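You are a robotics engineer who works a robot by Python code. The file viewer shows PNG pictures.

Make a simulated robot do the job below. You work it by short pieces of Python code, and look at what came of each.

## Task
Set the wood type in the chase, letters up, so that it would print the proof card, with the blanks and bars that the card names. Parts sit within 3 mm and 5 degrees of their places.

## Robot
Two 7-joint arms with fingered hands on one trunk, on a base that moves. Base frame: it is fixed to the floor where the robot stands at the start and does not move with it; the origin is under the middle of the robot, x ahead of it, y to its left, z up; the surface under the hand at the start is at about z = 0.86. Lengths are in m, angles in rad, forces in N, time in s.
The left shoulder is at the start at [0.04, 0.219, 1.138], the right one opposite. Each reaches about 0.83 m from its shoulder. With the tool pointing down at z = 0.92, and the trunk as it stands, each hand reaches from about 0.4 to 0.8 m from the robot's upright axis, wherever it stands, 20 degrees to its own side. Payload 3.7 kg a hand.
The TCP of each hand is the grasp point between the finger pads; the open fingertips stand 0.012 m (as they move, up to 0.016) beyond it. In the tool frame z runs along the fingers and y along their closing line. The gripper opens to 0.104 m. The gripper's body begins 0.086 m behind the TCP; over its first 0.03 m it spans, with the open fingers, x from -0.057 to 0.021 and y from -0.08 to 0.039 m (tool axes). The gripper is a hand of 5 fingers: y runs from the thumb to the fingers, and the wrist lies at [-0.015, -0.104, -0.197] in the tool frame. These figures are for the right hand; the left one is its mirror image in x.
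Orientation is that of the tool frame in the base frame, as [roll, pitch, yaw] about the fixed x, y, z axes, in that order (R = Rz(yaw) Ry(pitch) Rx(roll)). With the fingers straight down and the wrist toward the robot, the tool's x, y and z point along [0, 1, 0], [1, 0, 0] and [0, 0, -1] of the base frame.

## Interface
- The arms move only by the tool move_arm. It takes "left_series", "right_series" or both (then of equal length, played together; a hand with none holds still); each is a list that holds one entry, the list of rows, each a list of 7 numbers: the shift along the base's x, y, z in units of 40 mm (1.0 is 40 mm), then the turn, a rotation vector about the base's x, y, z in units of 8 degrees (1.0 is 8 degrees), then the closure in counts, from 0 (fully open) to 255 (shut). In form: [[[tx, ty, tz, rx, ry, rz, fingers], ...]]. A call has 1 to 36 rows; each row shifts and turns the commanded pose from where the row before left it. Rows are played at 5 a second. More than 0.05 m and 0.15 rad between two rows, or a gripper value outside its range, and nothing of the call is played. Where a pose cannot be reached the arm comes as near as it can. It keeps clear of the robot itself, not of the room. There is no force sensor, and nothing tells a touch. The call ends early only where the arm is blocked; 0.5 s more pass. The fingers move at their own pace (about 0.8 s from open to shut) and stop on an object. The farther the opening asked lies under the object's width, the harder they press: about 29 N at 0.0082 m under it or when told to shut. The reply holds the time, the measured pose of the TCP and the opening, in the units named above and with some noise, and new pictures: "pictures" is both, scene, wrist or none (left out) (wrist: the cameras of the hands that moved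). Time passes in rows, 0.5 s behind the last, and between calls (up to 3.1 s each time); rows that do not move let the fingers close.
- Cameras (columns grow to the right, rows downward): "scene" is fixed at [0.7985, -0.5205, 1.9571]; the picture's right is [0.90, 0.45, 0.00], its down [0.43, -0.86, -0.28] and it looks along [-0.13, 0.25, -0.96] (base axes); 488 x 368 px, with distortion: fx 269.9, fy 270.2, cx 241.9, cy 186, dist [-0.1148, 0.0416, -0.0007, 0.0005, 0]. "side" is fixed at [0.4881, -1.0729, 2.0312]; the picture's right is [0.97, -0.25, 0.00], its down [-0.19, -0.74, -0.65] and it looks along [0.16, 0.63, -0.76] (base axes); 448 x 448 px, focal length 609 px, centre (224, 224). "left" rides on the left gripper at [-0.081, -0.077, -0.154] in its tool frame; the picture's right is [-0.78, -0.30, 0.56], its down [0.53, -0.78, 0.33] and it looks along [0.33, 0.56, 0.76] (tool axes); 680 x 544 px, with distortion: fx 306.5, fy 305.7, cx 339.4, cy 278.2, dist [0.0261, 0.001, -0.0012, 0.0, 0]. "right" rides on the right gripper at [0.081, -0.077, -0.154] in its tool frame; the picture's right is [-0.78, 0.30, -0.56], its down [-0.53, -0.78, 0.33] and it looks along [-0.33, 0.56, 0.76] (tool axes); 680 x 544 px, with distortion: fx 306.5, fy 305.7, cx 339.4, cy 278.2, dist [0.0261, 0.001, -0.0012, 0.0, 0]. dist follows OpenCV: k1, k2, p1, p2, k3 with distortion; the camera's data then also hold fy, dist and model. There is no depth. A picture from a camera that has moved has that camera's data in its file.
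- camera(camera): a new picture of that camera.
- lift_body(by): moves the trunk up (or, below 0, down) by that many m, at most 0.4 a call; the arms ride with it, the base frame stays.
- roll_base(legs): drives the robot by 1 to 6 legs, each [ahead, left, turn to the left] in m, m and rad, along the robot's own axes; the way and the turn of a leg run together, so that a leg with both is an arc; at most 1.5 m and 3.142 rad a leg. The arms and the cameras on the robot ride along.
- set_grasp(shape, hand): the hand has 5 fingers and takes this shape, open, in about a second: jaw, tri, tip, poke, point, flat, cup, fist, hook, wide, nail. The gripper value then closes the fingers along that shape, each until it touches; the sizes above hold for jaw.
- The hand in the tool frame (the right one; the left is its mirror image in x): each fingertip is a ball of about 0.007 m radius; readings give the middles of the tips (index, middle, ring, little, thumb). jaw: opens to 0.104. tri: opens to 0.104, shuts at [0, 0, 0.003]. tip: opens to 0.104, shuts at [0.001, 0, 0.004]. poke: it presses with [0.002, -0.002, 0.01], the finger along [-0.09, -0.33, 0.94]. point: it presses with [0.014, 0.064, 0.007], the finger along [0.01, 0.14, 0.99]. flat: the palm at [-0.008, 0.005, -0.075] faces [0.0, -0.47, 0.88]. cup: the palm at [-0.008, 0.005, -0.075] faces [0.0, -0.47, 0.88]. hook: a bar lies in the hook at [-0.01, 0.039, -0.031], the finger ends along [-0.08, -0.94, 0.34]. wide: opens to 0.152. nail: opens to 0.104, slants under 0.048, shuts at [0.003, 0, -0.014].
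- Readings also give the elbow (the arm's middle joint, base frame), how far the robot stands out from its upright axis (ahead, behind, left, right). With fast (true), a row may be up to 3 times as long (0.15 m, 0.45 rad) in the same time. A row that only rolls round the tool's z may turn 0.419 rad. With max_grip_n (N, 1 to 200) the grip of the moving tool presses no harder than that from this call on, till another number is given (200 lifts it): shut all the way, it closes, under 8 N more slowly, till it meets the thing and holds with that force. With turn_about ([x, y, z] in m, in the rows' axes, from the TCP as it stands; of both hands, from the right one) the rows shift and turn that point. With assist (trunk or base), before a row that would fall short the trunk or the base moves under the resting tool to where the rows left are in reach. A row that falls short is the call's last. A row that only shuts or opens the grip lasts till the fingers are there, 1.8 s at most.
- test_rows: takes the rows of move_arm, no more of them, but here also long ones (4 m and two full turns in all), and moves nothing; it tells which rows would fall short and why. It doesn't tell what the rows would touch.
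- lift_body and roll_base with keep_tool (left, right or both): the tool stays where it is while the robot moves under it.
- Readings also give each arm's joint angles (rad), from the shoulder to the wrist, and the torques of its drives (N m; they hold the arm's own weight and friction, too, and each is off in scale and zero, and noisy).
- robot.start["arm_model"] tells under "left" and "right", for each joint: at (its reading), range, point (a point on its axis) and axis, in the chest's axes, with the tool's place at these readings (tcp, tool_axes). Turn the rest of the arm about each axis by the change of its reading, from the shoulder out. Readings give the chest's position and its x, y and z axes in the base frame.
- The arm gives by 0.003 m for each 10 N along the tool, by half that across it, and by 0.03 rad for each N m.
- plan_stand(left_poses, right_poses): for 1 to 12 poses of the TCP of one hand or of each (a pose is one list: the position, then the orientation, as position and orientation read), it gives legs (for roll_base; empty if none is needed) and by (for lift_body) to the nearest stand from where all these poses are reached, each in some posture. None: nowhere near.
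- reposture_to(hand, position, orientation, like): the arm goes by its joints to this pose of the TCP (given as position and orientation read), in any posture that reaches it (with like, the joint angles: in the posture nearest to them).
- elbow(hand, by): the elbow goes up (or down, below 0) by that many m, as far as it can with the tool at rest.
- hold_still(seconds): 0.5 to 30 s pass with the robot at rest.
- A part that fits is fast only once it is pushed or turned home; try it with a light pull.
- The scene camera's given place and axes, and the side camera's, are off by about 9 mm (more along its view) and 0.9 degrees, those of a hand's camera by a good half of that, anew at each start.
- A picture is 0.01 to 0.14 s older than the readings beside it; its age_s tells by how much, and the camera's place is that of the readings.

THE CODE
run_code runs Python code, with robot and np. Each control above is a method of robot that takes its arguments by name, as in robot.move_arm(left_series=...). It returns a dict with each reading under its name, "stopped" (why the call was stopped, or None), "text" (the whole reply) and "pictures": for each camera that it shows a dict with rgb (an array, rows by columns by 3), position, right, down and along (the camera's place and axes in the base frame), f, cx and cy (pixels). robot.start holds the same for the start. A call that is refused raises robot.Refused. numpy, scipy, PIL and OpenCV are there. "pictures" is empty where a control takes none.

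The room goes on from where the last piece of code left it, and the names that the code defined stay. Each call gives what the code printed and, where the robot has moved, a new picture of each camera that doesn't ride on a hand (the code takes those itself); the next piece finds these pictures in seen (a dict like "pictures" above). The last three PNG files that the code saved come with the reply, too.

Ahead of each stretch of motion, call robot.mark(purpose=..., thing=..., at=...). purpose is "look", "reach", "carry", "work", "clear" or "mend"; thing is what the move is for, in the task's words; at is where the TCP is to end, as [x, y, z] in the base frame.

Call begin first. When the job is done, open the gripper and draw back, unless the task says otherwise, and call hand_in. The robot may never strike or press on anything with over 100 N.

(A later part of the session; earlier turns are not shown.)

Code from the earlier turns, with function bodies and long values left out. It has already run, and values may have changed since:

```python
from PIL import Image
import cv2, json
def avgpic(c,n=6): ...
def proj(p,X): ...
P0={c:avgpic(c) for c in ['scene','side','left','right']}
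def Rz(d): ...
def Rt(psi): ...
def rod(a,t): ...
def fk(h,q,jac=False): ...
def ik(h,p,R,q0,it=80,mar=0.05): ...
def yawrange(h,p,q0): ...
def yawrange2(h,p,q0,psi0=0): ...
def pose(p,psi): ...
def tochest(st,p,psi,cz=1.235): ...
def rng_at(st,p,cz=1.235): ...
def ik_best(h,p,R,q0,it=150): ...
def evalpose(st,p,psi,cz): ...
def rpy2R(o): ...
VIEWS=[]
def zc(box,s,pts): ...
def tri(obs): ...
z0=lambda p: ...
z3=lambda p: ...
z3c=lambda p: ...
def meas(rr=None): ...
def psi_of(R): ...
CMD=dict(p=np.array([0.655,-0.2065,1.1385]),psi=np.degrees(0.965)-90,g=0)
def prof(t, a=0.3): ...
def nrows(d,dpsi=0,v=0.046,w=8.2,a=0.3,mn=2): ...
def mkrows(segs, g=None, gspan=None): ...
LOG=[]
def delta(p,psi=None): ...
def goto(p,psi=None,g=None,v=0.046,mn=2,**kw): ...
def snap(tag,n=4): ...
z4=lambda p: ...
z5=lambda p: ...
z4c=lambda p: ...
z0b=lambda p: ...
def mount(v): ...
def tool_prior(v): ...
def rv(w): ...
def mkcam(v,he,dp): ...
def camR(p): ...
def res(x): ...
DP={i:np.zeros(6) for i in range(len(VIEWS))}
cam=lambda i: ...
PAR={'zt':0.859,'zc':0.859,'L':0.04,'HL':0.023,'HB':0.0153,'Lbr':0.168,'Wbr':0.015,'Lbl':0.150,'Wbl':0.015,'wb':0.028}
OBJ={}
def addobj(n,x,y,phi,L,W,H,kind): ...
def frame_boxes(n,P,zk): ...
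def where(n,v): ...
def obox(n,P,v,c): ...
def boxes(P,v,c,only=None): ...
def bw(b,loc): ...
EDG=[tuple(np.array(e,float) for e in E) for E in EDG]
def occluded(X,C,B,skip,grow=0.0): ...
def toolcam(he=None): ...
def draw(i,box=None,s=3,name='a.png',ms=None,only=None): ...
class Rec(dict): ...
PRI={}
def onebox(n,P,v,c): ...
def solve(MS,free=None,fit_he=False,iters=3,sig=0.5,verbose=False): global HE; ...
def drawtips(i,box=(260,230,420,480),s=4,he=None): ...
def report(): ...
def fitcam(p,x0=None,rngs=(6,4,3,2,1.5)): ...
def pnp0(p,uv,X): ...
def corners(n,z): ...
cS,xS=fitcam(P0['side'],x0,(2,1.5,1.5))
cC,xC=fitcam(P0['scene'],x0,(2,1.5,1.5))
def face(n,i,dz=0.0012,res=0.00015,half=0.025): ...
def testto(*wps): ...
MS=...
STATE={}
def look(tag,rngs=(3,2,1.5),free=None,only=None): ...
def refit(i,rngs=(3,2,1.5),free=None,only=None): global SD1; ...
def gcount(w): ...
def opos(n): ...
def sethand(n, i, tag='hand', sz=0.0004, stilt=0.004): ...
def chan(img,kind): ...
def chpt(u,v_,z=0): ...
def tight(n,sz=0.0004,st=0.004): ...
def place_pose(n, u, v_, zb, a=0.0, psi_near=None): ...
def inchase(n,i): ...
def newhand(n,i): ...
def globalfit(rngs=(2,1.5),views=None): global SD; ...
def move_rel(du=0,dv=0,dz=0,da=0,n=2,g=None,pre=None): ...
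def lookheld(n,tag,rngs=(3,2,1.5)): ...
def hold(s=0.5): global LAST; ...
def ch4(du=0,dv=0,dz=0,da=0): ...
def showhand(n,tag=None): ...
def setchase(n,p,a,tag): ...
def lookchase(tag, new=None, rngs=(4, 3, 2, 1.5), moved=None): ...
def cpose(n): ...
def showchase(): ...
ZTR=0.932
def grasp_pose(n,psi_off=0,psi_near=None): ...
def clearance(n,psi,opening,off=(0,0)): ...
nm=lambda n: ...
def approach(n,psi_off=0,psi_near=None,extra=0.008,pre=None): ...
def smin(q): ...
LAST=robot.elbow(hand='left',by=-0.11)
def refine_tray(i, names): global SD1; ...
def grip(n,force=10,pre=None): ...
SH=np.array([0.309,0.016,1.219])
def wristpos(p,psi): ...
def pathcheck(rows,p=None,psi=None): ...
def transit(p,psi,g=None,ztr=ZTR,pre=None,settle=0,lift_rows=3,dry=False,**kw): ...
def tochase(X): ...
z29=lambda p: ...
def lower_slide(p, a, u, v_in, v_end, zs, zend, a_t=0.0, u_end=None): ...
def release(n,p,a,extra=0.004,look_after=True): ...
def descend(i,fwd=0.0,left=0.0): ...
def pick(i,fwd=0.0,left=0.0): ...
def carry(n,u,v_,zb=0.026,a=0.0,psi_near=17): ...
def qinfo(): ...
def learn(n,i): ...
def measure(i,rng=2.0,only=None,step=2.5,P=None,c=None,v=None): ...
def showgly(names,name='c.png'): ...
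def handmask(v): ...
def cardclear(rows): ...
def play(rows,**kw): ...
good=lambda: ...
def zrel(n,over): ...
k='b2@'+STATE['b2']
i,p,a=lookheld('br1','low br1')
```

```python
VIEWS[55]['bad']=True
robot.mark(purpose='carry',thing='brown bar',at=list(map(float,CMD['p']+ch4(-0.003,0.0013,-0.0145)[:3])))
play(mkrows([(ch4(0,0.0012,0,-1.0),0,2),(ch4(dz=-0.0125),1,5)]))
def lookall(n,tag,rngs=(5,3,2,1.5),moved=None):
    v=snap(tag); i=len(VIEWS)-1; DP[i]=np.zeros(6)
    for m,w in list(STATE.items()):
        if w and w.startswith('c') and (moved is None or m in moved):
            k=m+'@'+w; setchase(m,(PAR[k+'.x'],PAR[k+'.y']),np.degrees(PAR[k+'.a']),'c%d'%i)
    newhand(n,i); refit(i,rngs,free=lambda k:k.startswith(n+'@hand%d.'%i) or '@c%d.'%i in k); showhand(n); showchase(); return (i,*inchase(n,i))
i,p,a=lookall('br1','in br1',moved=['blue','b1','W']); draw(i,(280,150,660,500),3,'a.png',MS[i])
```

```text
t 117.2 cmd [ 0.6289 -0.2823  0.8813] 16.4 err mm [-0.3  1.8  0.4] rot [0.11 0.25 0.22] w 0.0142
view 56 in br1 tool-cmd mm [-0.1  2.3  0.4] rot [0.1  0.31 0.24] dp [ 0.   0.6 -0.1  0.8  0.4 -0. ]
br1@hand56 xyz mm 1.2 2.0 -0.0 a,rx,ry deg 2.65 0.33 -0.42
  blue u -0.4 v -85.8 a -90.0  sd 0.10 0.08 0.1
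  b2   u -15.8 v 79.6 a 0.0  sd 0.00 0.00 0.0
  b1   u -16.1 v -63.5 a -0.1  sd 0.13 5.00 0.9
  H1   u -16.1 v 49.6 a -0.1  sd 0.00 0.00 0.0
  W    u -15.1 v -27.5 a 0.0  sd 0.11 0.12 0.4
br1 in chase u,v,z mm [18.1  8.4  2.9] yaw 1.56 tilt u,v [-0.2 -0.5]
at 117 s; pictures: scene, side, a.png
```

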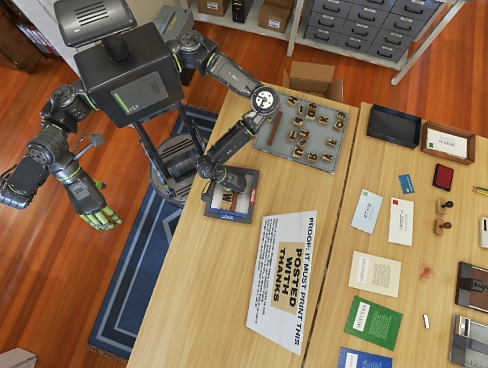

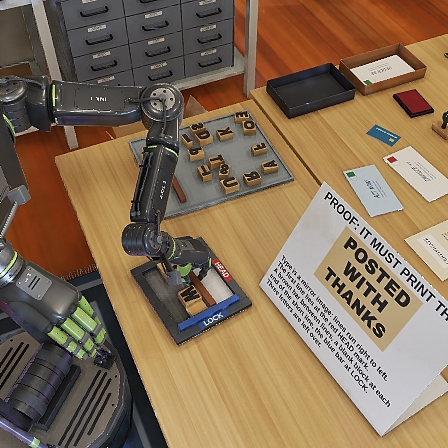

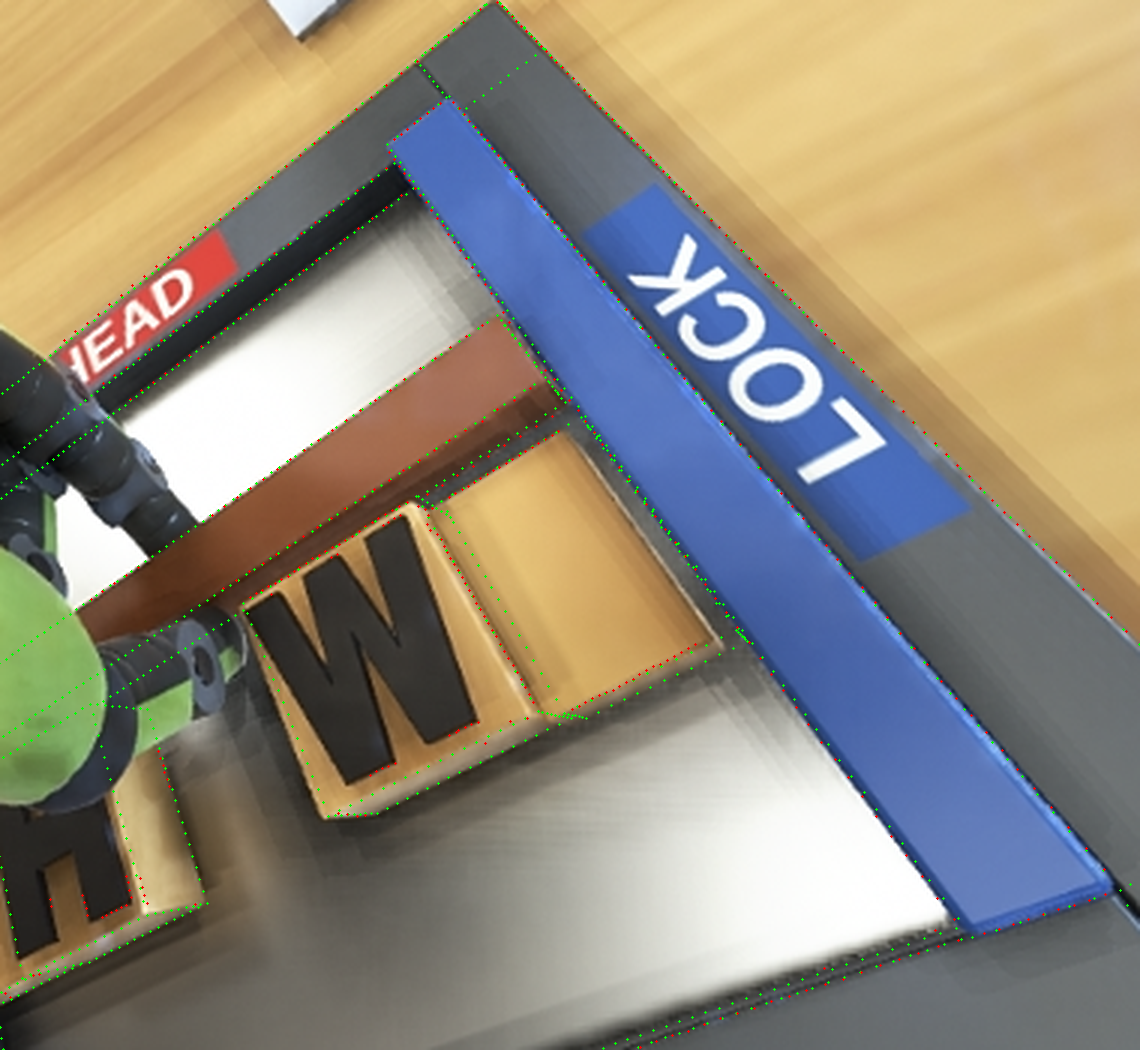

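```python
for n in('W','b1'): PAR[n+'@'+STATE[n]+'.y']={'W':-0.0255,'b1':-0.0595}[n]
refit(i,(3,2,1.5),free=lambda k:'@c%d.'%i in k); showchase()
play(mkrows([(ch4(-0.0034,-0.0003,0,-1.4),0,3),(ch4(dz=-0.0024),1,3)]))
i,p,a=lookheld('br1','down br1')
i=release('br1',p,a); draw(i,(280,150,660,500),3,'a.png',MS[i])
```

```text
view 56 in br1 tool-cmd mm [-0.   2.4  0.4] rot [0.1  0.31 0.24] dp [ 0.   0.6 -0.1  0.7  0.4 -0. ]
  blue u -0.4 v -85.8 a -89.9  sd 0.10 0.08 0.1
  b2   u -15.8 v 79.6 a 0.0  sd 0.00 0.00 0.0
  b1   u -16.0 v -59.9 a 0.5  sd 0.12 0.20 0.7
  H1   u -16.1 v 49.6 a -0.1  sd 0.00 0.00 0.0
  W    u -15.1 v -25.3 a 0.3  sd 0.11 0.10 0.3
t 118.3 cmd [ 0.6258 -0.2836  0.8789] 15.0 err mm [-1.3  3.1 -0.4] rot [-0.04  0.14  0.07] w 0.0142
view 57 down br1 tool-cmd mm [-0.9  2.6  0.5] rot [-0.07  0.11  0.01] dp [ 0.4 -0.6  0.6  0.1  0.3 -0.3]
br1@hand57 xyz mm 1.1 0.9 -0.0 a,rx,ry deg 3.48 0.32 -0.44
br1 in chase u,v,z mm [13.9  7.4  0.7] yaw 0.76 tilt u,v [-0.3 -0.3]
t 119.2 cmd [ 0.6258 -0.2836  0.8789] 15.0 err mm [-1.2  0.9  0.9] rot [-0.15  0.11  0.07] w 0.018
view 58 rel br1 tool-cmd mm [-1.   1.8  0.8] rot [-0.13  0.07 -0.05] dp [-0.2  0.4 -0.2  0.4  0.3 -1.4]
  blue u -0.9 v -85.6 a -90.1  sd 0.10 0.09 0.1
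  b2   u -16.0 v 79.6 a -0.1  sd 0.21 0.25 1.1
  b1   u -16.5 v -60.4 a 0.3  sd 0.12 0.28 0.7
  H1   u -16.3 v 50.6 a 1.8  sd 0.25 0.58 1.3
  W    u -15.5 v -25.3 a 0.3  sd 0.12 0.10 0.3
  br1  u 12.9 v 7.4 a 0.1  sd 0.22 5.00 0.2
at 119 s; pictures: scene, side, a.png
```

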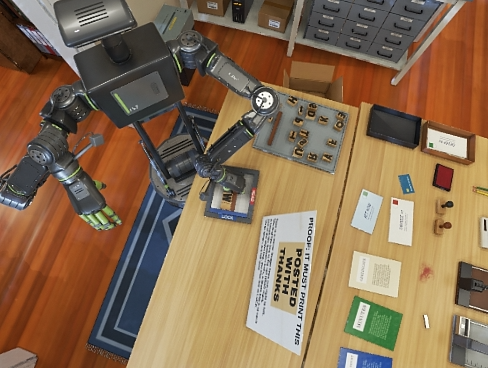

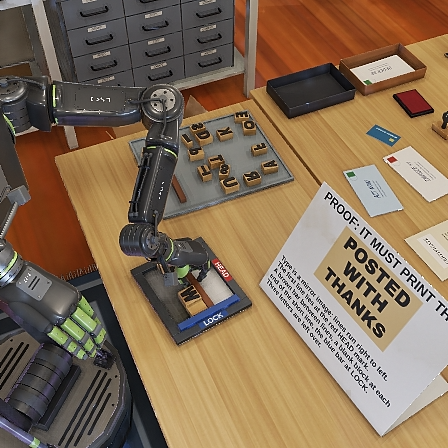

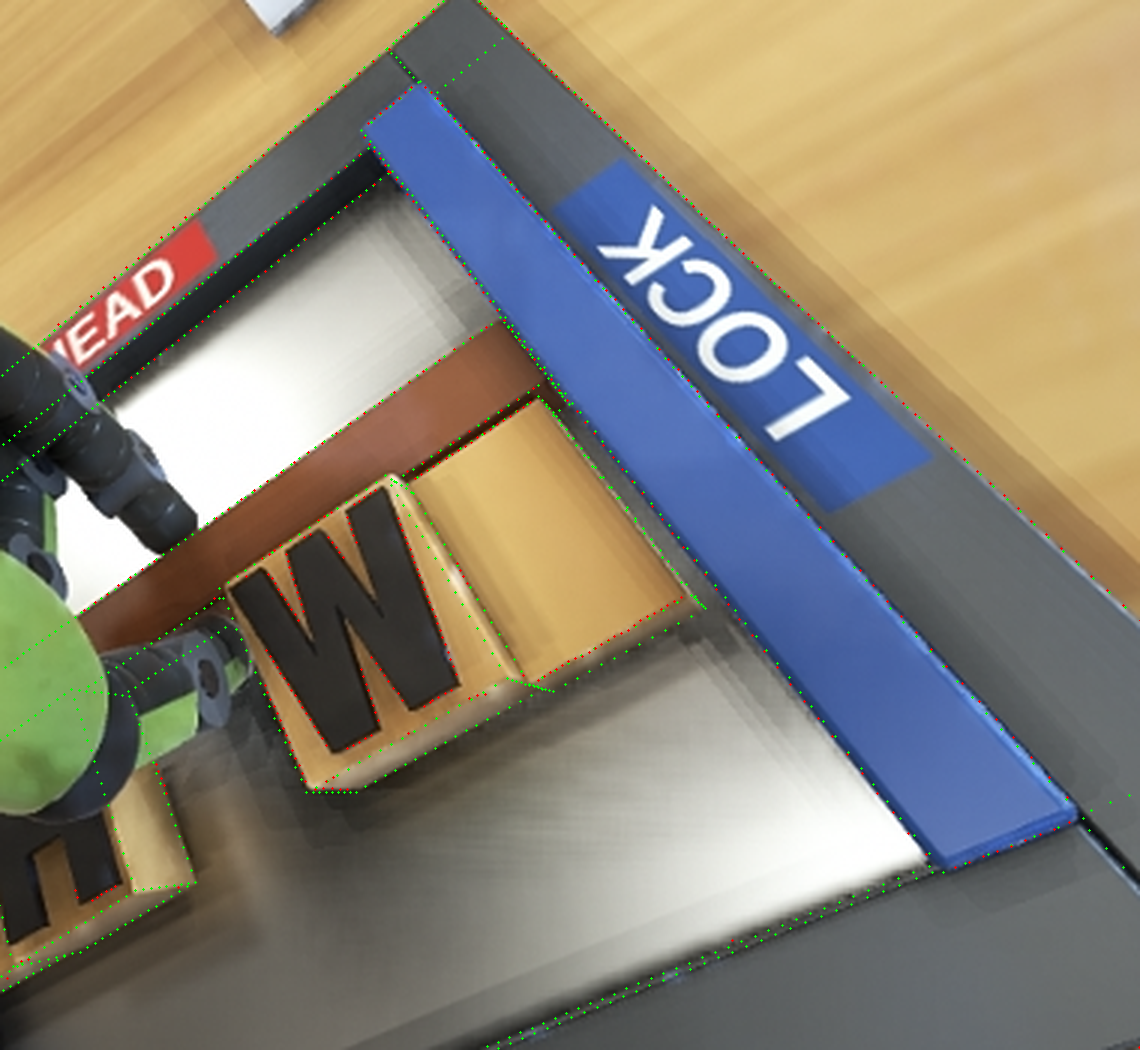

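```python
for n,(u,v_,a_) in {'H1':(-0.0161,0.0496,0),'br1':(0.0133,0.0075,0.1),'W':(-0.0151,-0.0253,0.3),'b1':(-0.016,-0.06,0.3),'blue':(-0.0004,-0.0858,-90),'b2':(-0.0158,0.0796,0)}.items(): setchase(n,(u,v_),a_,STATE[n])
DEPTH=0.0022
i=approach('br2'); qinfo()
i=pick(i); draw(i,(250,150,680,544),2,'a.png',MS[i])
i,p,a=carry('br2',-0.049,0.0105,zb=0.027); draw(i,(250,100,680,544),3,'b.png',MS[i])
```

```text
finger clearance (index, thumb): ['T2 45.3', 'T3 19.0']
rows 14 bulge 0.015 wrist dist 0.251 0.401
t 123.1 cmd [0.6444 0.0583 0.908 ] 7.8 err mm [-1.9 -1.9  0.7] rot [-0.33  0.28  0.  ] w 0.0255
view 59 hover br2 tool-cmd mm [-2.2 -0.5  0.6] rot [-0.24  0.3  -0.09] dp [-0.1  0.9  0.3  1.   0.4 -0.7]
[1.637, 1.857, -2.147, 2.402, 0.483, -1.185, 1.604] 0.088 [0.4273, 0.3119, 1.2015]
view 59 hover br2 tool-cmd mm [-2.2 -0.5  0.6] rot [-0.24  0.3  -0.09] dp [-0.1  0.9  0.3  1.   0.4 -0.7]
t 124.3 cmd [0.6459 0.0585 0.8826] 7.8 err mm [-0.3  0.4 -4.6] rot [-0.2   0.18 -0.03] w 0.0257
view 60 at br2 tool-cmd mm [-1.1  0.7 -4.6] rot [-0.19  0.23 -0.06] dp [-0.1  0.3 -0.1  0.5 -0.   0.1]
off target mm (fwd,left,up) [ 0.6  0.9 -4.8]
Traceback (most recent call last):
  File "code63", line 5, in <module>
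    i=pick(i); draw(i,(250,150,680,544),2,'a.png',MS[i])
  File "code45", line 9, in pick
    assert np.abs(e[:2]).max()<0.003 and abs(e[2])<0.004
           ^^^^^^^^^^^^^^^^^^^^^^^^^^^^^^^^^^^^^^^^^^^^^
AssertionError
at 124 s; pictures: scene, side
```

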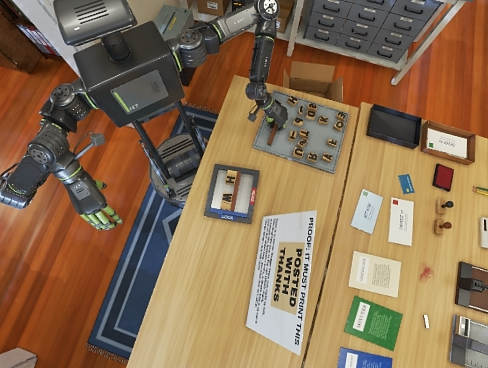

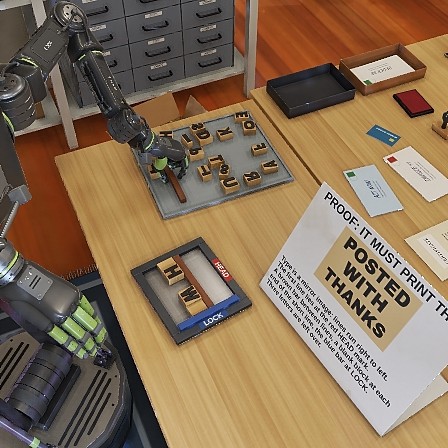

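```python
for l in LOG[-3:]: print(l[3]['left_joint angles'],l[3]['left_joint torques'],l[3]['chest position'])
print(robot.test_rows(left_series=[[[0,0,0,0,0,0,CMD['g']]]])['text'])
play(mkrows([(np.array([0,0,0.0035,0]),0,2)])); i=look('at br2'); print(cam(i)['tp']-grasp_pose('br2')[0],LAST['left_joint torques'])
```

```text
[1.489, 0.48, -1.96, 1.848, 0.899, -1.635, 2.37] [9.9, 0.02, 4.36, 0.09, -0.7, -0.31, -0.13] [0.1538, -0.1439, 1.2221]
[1.637, 1.857, -2.147, 2.402, 0.483, -1.185, 1.604] [1.03, -0.85, 3.89, 2.17, -0.92, -0.06, -0.04] [0.1525, -0.1411, 1.2222]
[1.56, 1.777, -2.217, 2.33, 0.365, -1.112, 1.742] [1.35, 0.5, 3.42, 2.64, -0.42, 0.07, -0.11] [0.1527, -0.14, 1.2255]
every row is in reach
left fingertips at the last pose, as now bent (base frame): [[0.663, 0.062, 0.878], [0.64, 0.068, 0.93], [0.635, 0.083, 0.937], [0.631, 0.094, 0.944], [0.625, 0.057, 0.879]]
t 125.8 cmd [0.6459 0.0585 0.8861] 7.8 err mm [-0.9  1.  -2.4] rot [-0.    0.44 -0.09] w 0.0229
view 61 at br2 tool-cmd mm [-1.6  0.2 -2.9] rot [-0.06  0.39 -0.12] dp [-0.2 -0.5 -1.1 -0.7 -0.8 -0.6]
[-5.61502271e-05  5.03484209e-04  3.17650267e-04] [2.02, 0.1, 3.41, 1.68, -1.15, 0.04, 0.08]
at 126 s; pictures: scene, side
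```

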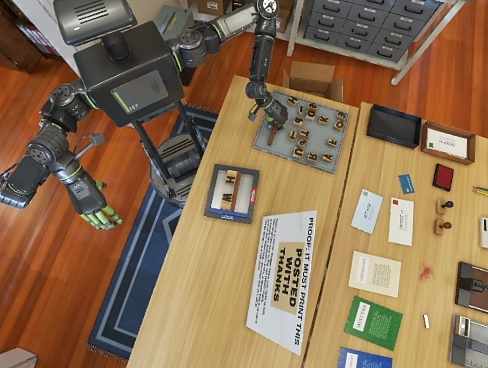

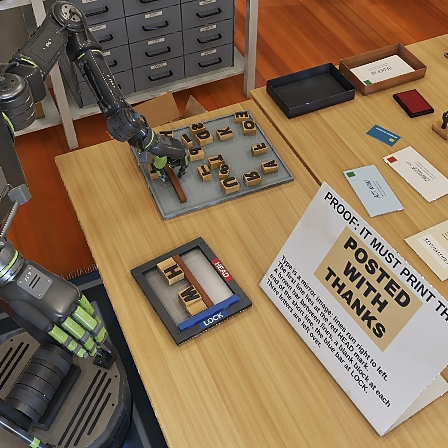

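```python
i=grip('br2'); draw(i,(250,150,680,544),2,'a.png',MS[i])
assert -0.004<PAR['br2@'+STATE['br2']+'.z']<0.002
i,p,a=carry('br2',-0.049,0.0105,zb=0.027); draw(i,(250,100,680,544),3,'b.png',MS[i])
```

```text
t 127.1 cmd [0.6459 0.0585 0.8861] 7.8 err mm [-1.3 -0.4  0.1] rot [-0.12  0.42 -0.09] w 0.009
[-0.0004, 0.0113, 0.0041] [0.0005, -0.0145, 0.0031]
view 62 grip br2 tool-cmd mm [-1.6  0.  -0.8] rot [-0.1   0.44 -0.16] dp [-0.4  0.6 -1.4  0.6  0.9 -1.3]
br2@hand62 xyz mm -0.5 -0.4 -4.6 a,rx,ry deg 0.16 0.04 -0.45
view 62 grip br2 tool-cmd mm [-1.6  0.1 -0.8] rot [-0.1   0.44 -0.16] dp [-0.4  0.6 -1.4  0.6  0.9 -1.3]
br2@hand62 xyz mm -1.2 -0.2 -4.7 a,rx,ry deg -1.14 0.06 -0.40
Traceback (most recent call last):
  File "code65", line 3, in <module>
    assert -0.004<PAR['br2@'+STATE['br2']+'.z']<0.002
           ^^^^^^^^^^^^^^^^^^^^^^^^^^^^^^^^^^^^^^^^^^
AssertionError
at 127 s; pictures: scene, side, a.png
```

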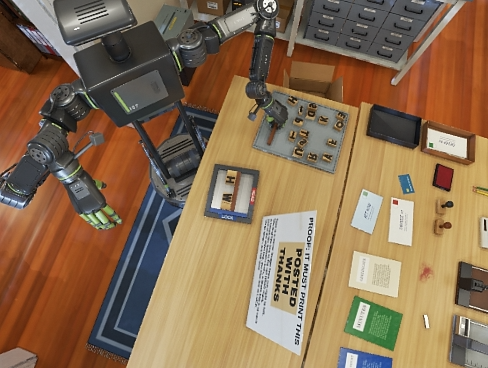

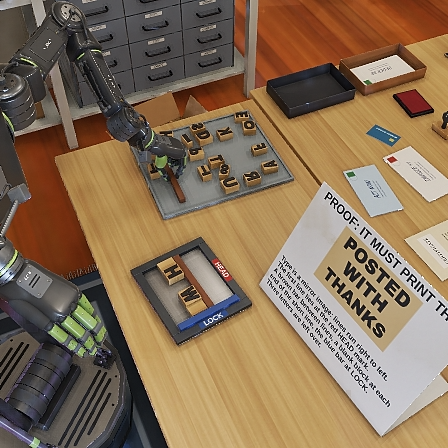

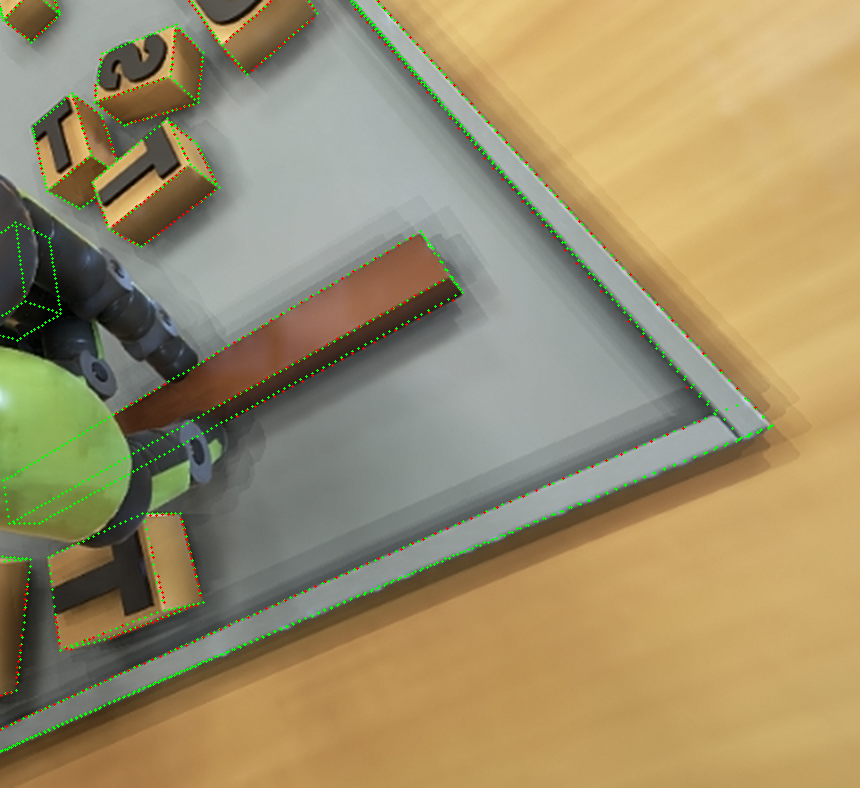

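```python
robot.mark(purpose='mend',thing='brown bar',at=list(map(float,CMD['p']-[0,0,0.003])))
play([[0,0,0,0,0,0,gcount(0.0195)]]+[[0,0,-0.0015/0.04,0,0,0,gcount(0.0195)]]*2)
STATE['br2']='tray'; VIEWS[62]['state']['br2']=None; MS[62].pop('br2',None)
old={s_:PAR['br2'+s_] for s_ in('.x','.y','.a')}
i=look('re br2',free=lambda k:k.startswith('br2.')); print(old,opos('br2'),cam(i)['tp']-grasp_pose('br2')[0])
for j in range(i):
    if j in MS: MS[j].pop('br2',None); VIEWS[j].setdefault('state',{})['br2']=None
i=grip('br2'); draw(i,(250,150,680,544),2,'a.png',MS[i])
assert -0.0036<PAR['br2@'+STATE['br2']+'.z']<0.002
i,p,a=carry('br2',-0.049,0.0105,zb=0.027); draw(i,(250,100,680,544),3,'b.png',MS[i])
```

```text
t 128.8 cmd [0.6459 0.0585 0.8831] 7.8 err mm [-1.6 -0.7 -2.4] rot [-0.12  0.42 -0.09] w 0.0179
view 63 re br2 tool-cmd mm [-1.  -0.1 -3.1] rot [-0.18  0.36 -0.07] dp [-0.2  0.3 -0.7 -0.5 -0.9  0.6]
{'.x': np.float64(0.6438356420284089), '.y': np.float64(0.05812327313717917), '.a': np.float64(0.13571561672490728)} (array([0.64284676, 0.05802794]), np.float64(6.746667377184522)) [ 0.00151756  0.00034643 -0.0028553 ]
t 129.9 cmd [0.6459 0.0585 0.8831] 7.8 err mm [-1.6 -0.8 -2.9] rot [-0.01  0.5  -0.09] w 0.0105
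[-0.0011, 0.0113, 0.0042] [0.0002, -0.0149, 0.0039]
view 64 grip br2 tool-cmd mm [-0.9 -0.2 -3.6] rot [-0.13  0.38 -0.06] dp [-0.1  0.2 -0.8 -0.7 -1.3  0.6]
br2@hand64 xyz mm -2.2 -0.0 1.2 a,rx,ry deg -0.97 0.08 -0.40
view 64 grip br2 tool-cmd mm [-0.9 -0.2 -3.6] rot [-0.13  0.38 -0.06] dp [-0.1  0.2 -0.8 -0.7 -1.3  0.6]
br2@hand64 xyz mm -0.9 0.3 1.1 a,rx,ry deg -2.50 0.10 -0.36
rows 20 bulge 0.15 wrist dist 0.256 0.384
t 134.4 cmd [ 0.5658 -0.296   0.9046] 18.5 err mm [-0.3 -0.3 -2.9] rot [-0.1   0.12 -0.14] w 0.0105
[1.487, 0.36, -1.908, 1.92, 1.002, -1.792, 2.55] 0.15 [0.6117, -0.0783, 1.19]
view 65 hover br2 tool-cmd mm [ 0.  -0.4 -2.3] rot [-0.02  0.13 -0.2 ] dp [ 0.3 -0.1  0.4  1.2 -0.2 -0.5]
br2@hand65 xyz mm -0.4 0.0 1.1 a,rx,ry deg -1.63 0.09 -0.36
br2 in chase u,v,z mm [-48.7   9.9  24.8] yaw -1.08 tilt u,v [-0.2 -0.1]
at 134 s; pictures: scene, side, a.png, b.png
```

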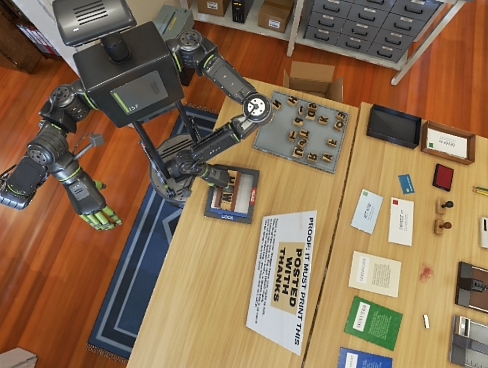

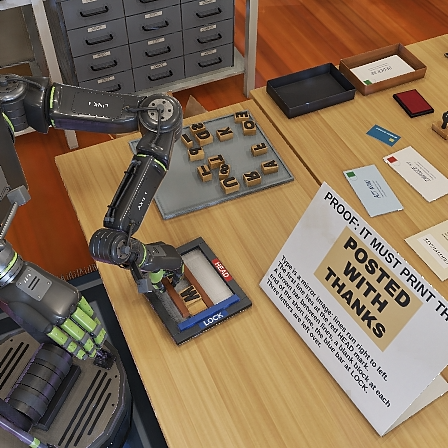

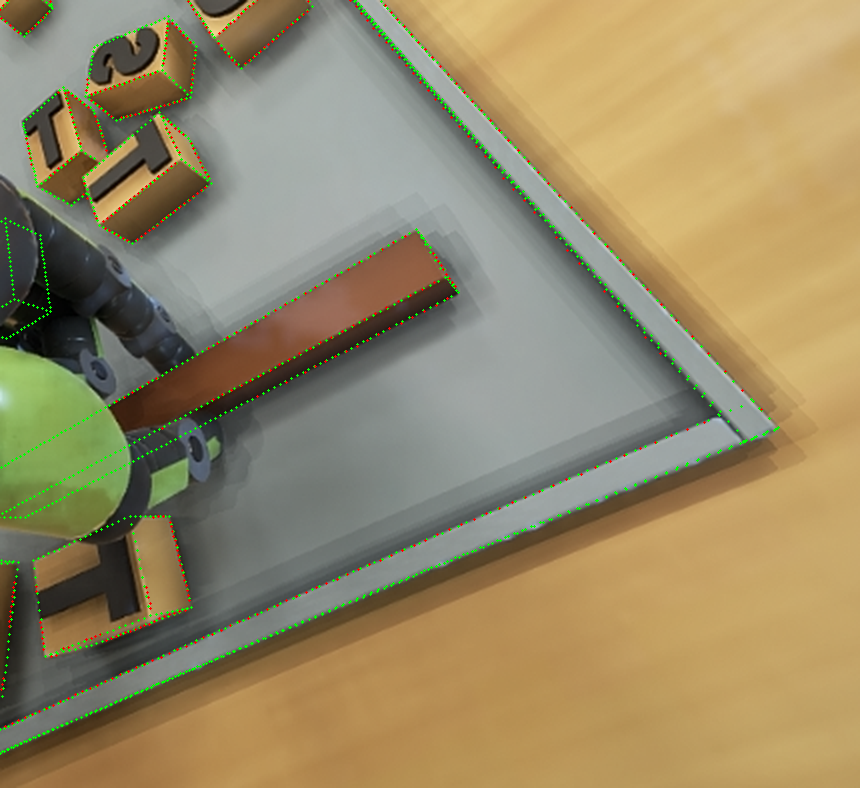

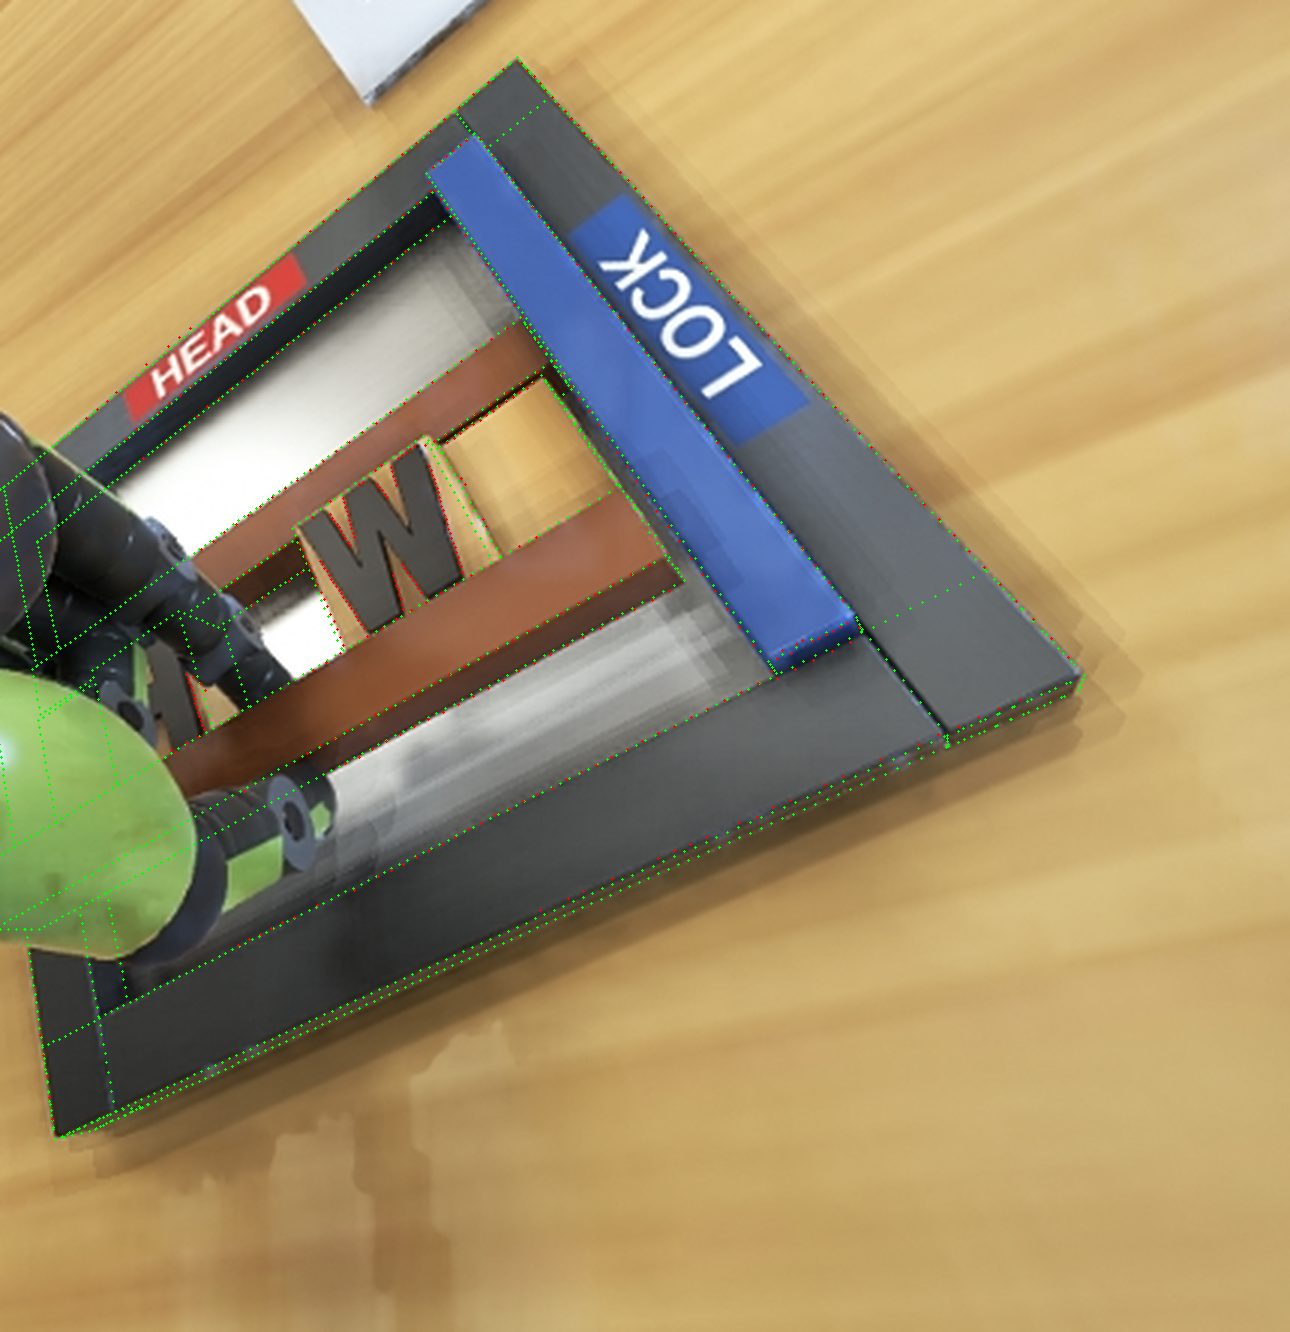

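```python
def transit(p,psi,g=None,ztr=ZTR,pre=None,settle=0,lift_rows=3,dry=False,**kw):
    d0=delta(p,psi); upz=max(ztr-CMD['p'][2],0.0); d=d0-(pre if pre is not None else 0)
    n=nrows(d[:2],d[3],v=0.046,w=8.5,a=0.3,mn=4); A=0.3
    if n>32: A=0.2; n=nrows(d[:2],d[3],v=0.046,w=8.5,a=A)
    wd=lambda q,a: np.linalg.norm(wristpos(np.r_[q[:2],max(ztr,q[2])],a)-SH)
    lim=min(0.255,wd(CMD['p'],CMD['psi'])-0.004,wd(p,psi)-0.004); b=0.0
    while True:
        s0=lift_rows-1 if upz>0.004 else 0; uz=upz if upz>0.004 else 0; N=s0+n+1; k=np.arange(N+1); s=prof((k-s0)/n,A)
        X=np.outer(s,d*[1,1,0,1]); X[:,2]+=uz*prof(k/(lift_rows+1))+(d[2]-uz)*prof((k-(s0+n-3))/4); X[:,0]+=b*np.sin(np.pi*s)
        if pre is not None: X+=np.outer(k>0,pre)
        D=np.diff(X,axis=0); g0=CMD['g']; g1=g0 if g is None else g; G=g0+(g1-g0)*np.clip((k[1:]-s0-1)/3,0,1)
        rows=np.c_[D[:,:3]/0.04,np.zeros((N,2)),D[:,3]/8,G.round(1)]
        if pathcheck(rows).min()<lim and b<0.08: b+=0.005; continue
        if np.linalg.norm(rows[:,:3],axis=1).max()*0.04>0.049: n+=1; continue
        break
    rows=rows.tolist(); rows+=[[0.,0,0,0,0,0,rows[-1][6]]]*settle
    print('rows',len(rows),'bulge',round(b,3),'wrist dist',pathcheck(rows).min().round(3),pathcheck(rows).max().round(3))
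    t=robot.test_rows(left_series=[rows[:36]])
    if 'every row is in reach' not in t['text']: print(t['text']); raise RuntimeError('reach')
    if dry: return rows
    return play(rows,**kw)
play(mkrows([(ch4(0.0005,-0.0012,0,1.0),0,2),(ch4(dz=-0.0113),0,4)]))
i,p,a=lookheld('br2','low br2'); draw(i,(400,220,540,360),8,'a.png',MS[i])
```

```text
t 136.3 cmd [ 0.5666 -0.297   0.8933] 19.5 err mm [-0.4 -0.2 -0.9] rot [ 0.15  0.09 -0.4 ] w 0.0109
view 66 low br2 tool-cmd mm [-0.3  0.9 -0.1] rot [ 0.11  0.17 -0.36] dp [ 0.2  0.2 -0.1  0.1  0.4  0.5]
br2@hand66 xyz mm -0.2 0.0 1.2 a,rx,ry deg 0.69 0.08 -0.38
br2 in chase u,v,z mm [-47.9  10.   15.6] yaw 2.08 tilt u,v [-0.2 -0.2]
at 136 s; pictures: scene, side, a.png
```

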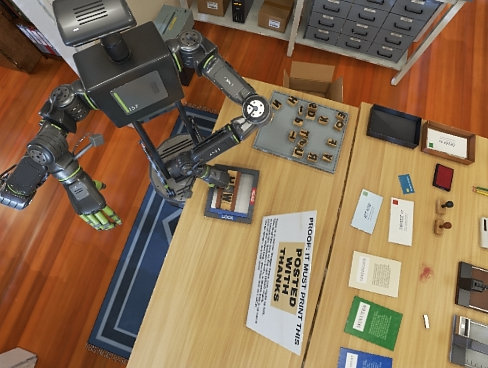

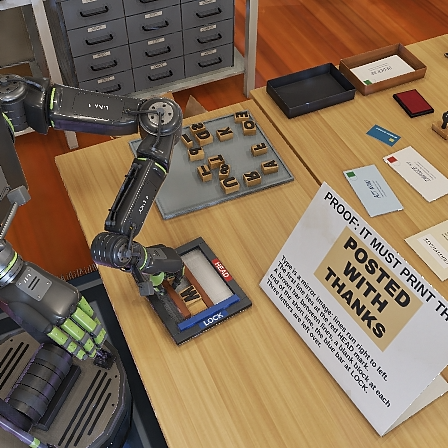

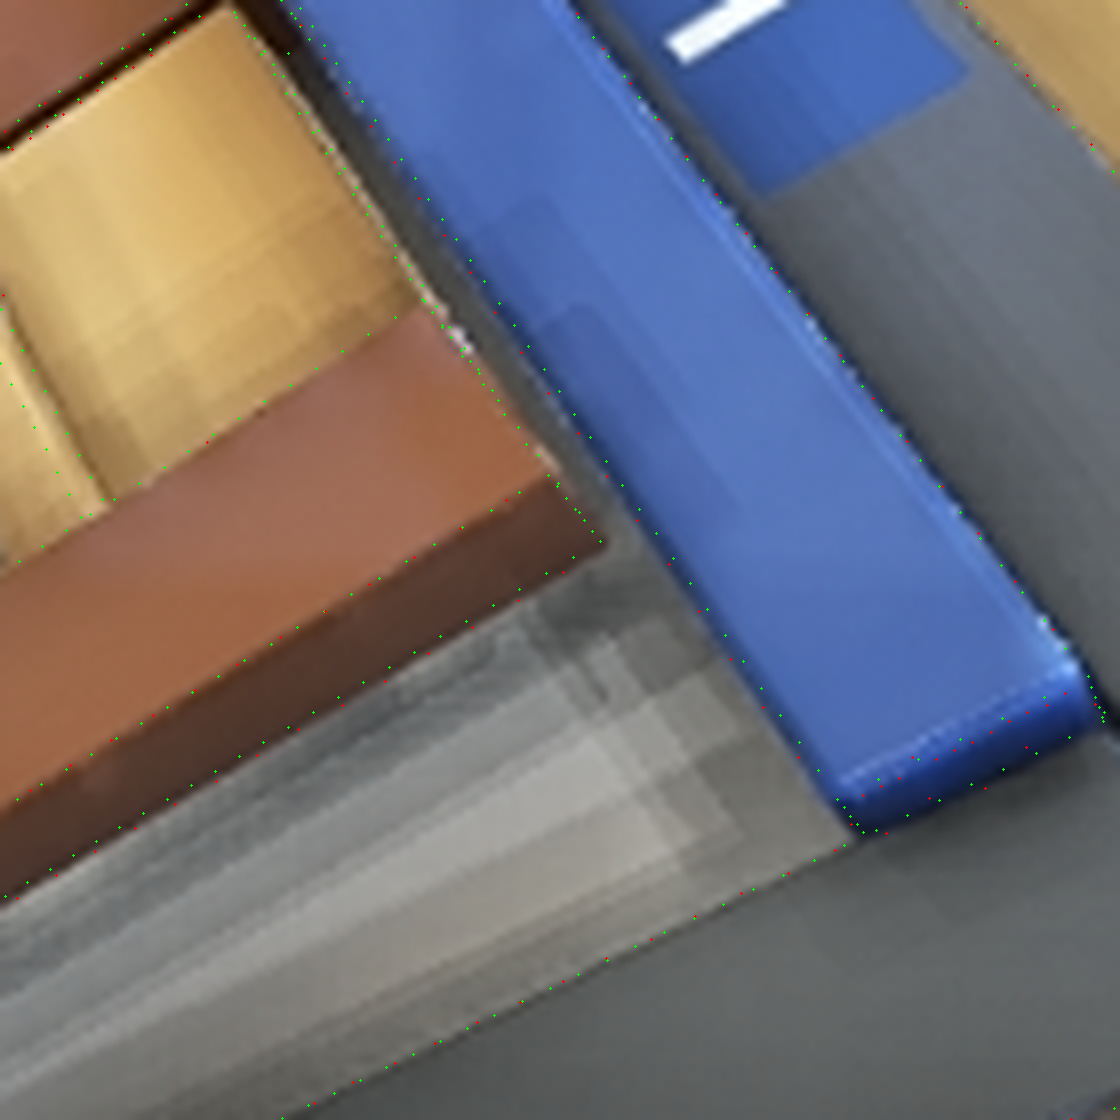

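```python
play(mkrows([(ch4(0,-0.0017,-0.002,-1.3),0,2)]))
i,p,a=lookheld('br2','low2 br2'); draw(i,(400,220,540,360),6,'a.png',MS[i])
assert 0.0072<p[1]<0.0089 and abs(a)<1.6
play(mkrows([(ch4(dz=0.0008-p[2]),0,5),(ch4(-0.0468-p[0],0,0,-0.5*a),2,3)]))
i,p,a=lookheld('br2','down br2'); draw(i,(280,150,660,500),3,'b.png',MS[i])
```

```text
t 137.0 cmd [ 0.5672 -0.2986  0.8913] 18.2 err mm [ 0.1 -0.4 -0.2] rot [ 0.28  0.25 -0.13] w 0.011
view 67 low2 br2 tool-cmd mm [-0.3  0.9  0.1] rot [ 0.22  0.24 -0.06] dp [-0.3 -0.2  0.1 -0.1  0.4  1.4]
br2@hand67 xyz mm -0.4 0.1 1.1 a,rx,ry deg 1.90 0.08 -0.36
br2 in chase u,v,z mm [-48.1   8.4  13.8] yaw 2.28 tilt u,v [-0.2 -0.4]
Traceback (most recent call last):
  File "code68", line 4, in <module>
    assert 0.0072<p[1]<0.0089 and abs(a)<1.6
           ^^^^^^^^^^^^^^^^^^^^^^^^^^^^^^^^^
AssertionError
at 137 s; pictures: scene, side, a.png
```

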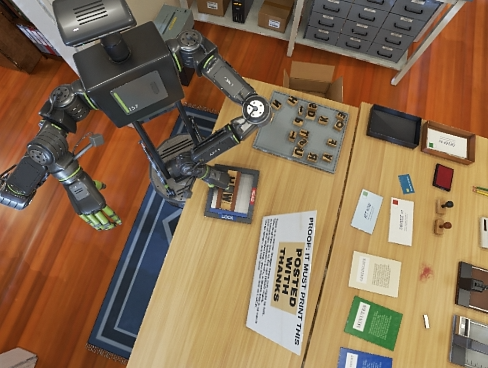

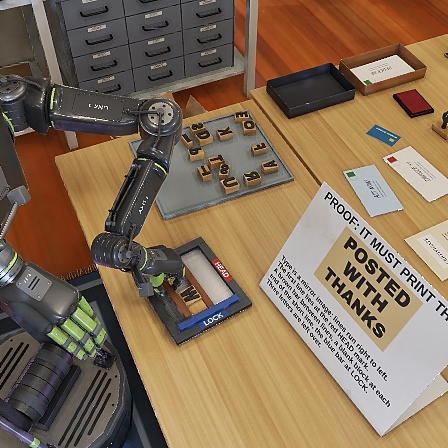

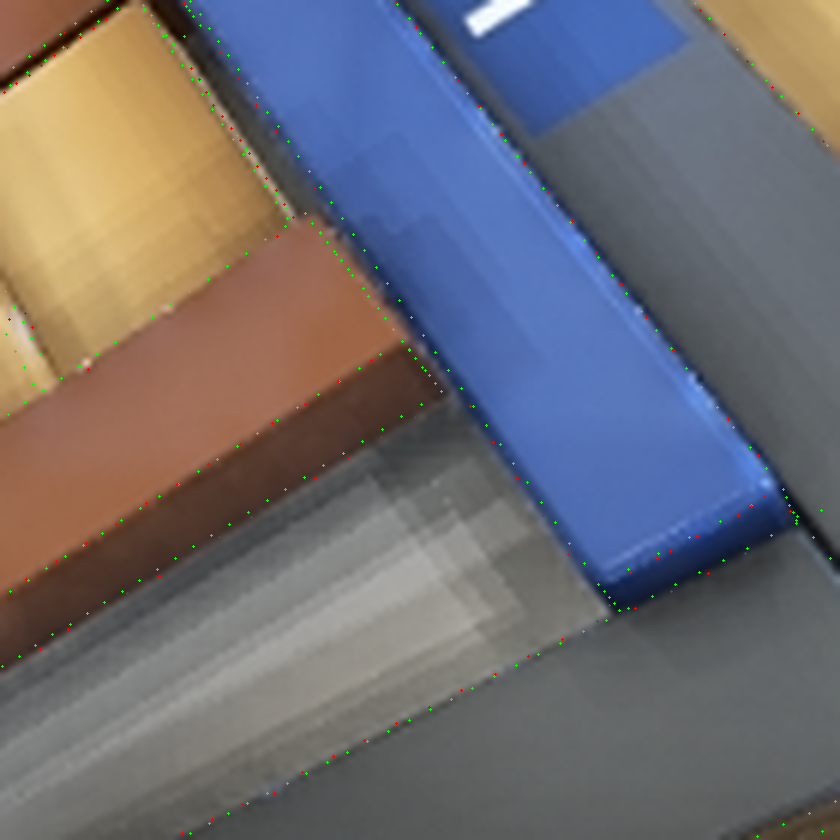

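```python
for j in(65,66,67):
    k='br2@hand%d'%j; sv={s_:PAR[k+s_] for s_ in('.x','.y','.z','.a','.rx','.ry')}; pr=PRI[k+'.rx']; PRI[k+'.rx']=(pr[0],0.2)
    refit(j,(2,1.5,1.5),free=lambda q:q.startswith(k)); showhand('br2','hand%d'%j); print('sd rx deg',np.degrees(SD1[k+'.rx']))
    PRI[k+'.rx']=pr
    for s_ in sv: PAR[k+s_]=sv[s_]
cS,xS=fitcam(P0['side'],xS+[0,0,0.005,0,0,0],(2,1.5,1.5)); cC,xC=fitcam(P0['scene'],xC+[0,0,0.005,0,0,0],(2,1.5,1.5))
def drawfixed(which,i,box,s,name,only=None):
    c=dict(cS if which=='side' else cC); img=avgpic(which,4)['rgb']; B=boxes(PAR,VIEWS[i],cam(i))
    im=Image.fromarray(img).crop(box); im=np.array(im.resize((im.width*s,im.height*s),Image.LANCZOS))
    for n,b in B.items():
        if only is not None and n not in only: continue
        for A,Bb,n1,n2 in EDG:
            if A[2]<1: continue
            X=bw(b,A+np.outer(np.linspace(0,1,max(4,int(np.linalg.norm((Bb-A)*b[2])/0.004))),Bb-A))
            for u in (proj(c,X)+0.5-box[:2])*s-0.5: cv2.circle(im,(int(round(u[0])),int(round(u[1]))),1,(0,255,0),-1)
    Image.fromarray(im).save(name)
drawfixed('side',67,(120,220,270,360),8,'a.png',['br2','blue']); draw(67,(150,150,660,520),3,'b.png',only=['br2'])
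```

```text
view 65 hover br2 tool-cmd mm [ 0.1 -0.4 -2.3] rot [-0.02  0.13 -0.19] dp [ 0.4 -0.   0.3  1.3 -0.1 -0.4]
br2@hand65 xyz mm -0.4 0.3 1.2 a,rx,ry deg -1.01 1.70 -0.37
sd rx deg 2.406859905655328
view 66 low br2 tool-cmd mm [-0.2  0.9 -0.2] rot [ 0.11  0.18 -0.35] dp [ 0.2  0.2 -0.1  0.1  0.4  0.6]
br2@hand66 xyz mm -0.2 0.0 1.2 a,rx,ry deg -0.32 -2.18 -0.38
sd rx deg 3.2068937889572577
view 67 low2 br2 tool-cmd mm [-0.3  0.9  0.1] rot [ 0.22  0.24 -0.06] dp [-0.3 -0.2  0.1 -0.1  0.4  1.3]
br2@hand67 xyz mm -0.2 -0.9 1.1 a,rx,ry deg 2.69 2.12 -0.37
sd rx deg 2.6629438757444968
458 0.19 [10.1 -7.8  5.   1.3  4.1  1.8] [5.4 2.7 6.6 3.4 3.6 2.4]
223 0.17 [-3.2  2.6 -7.5  6.  17.1 15.5] [15.4 11.   8.8 10.4 13.3  3. ]
at 137 s; pictures: a.png, b.png
```

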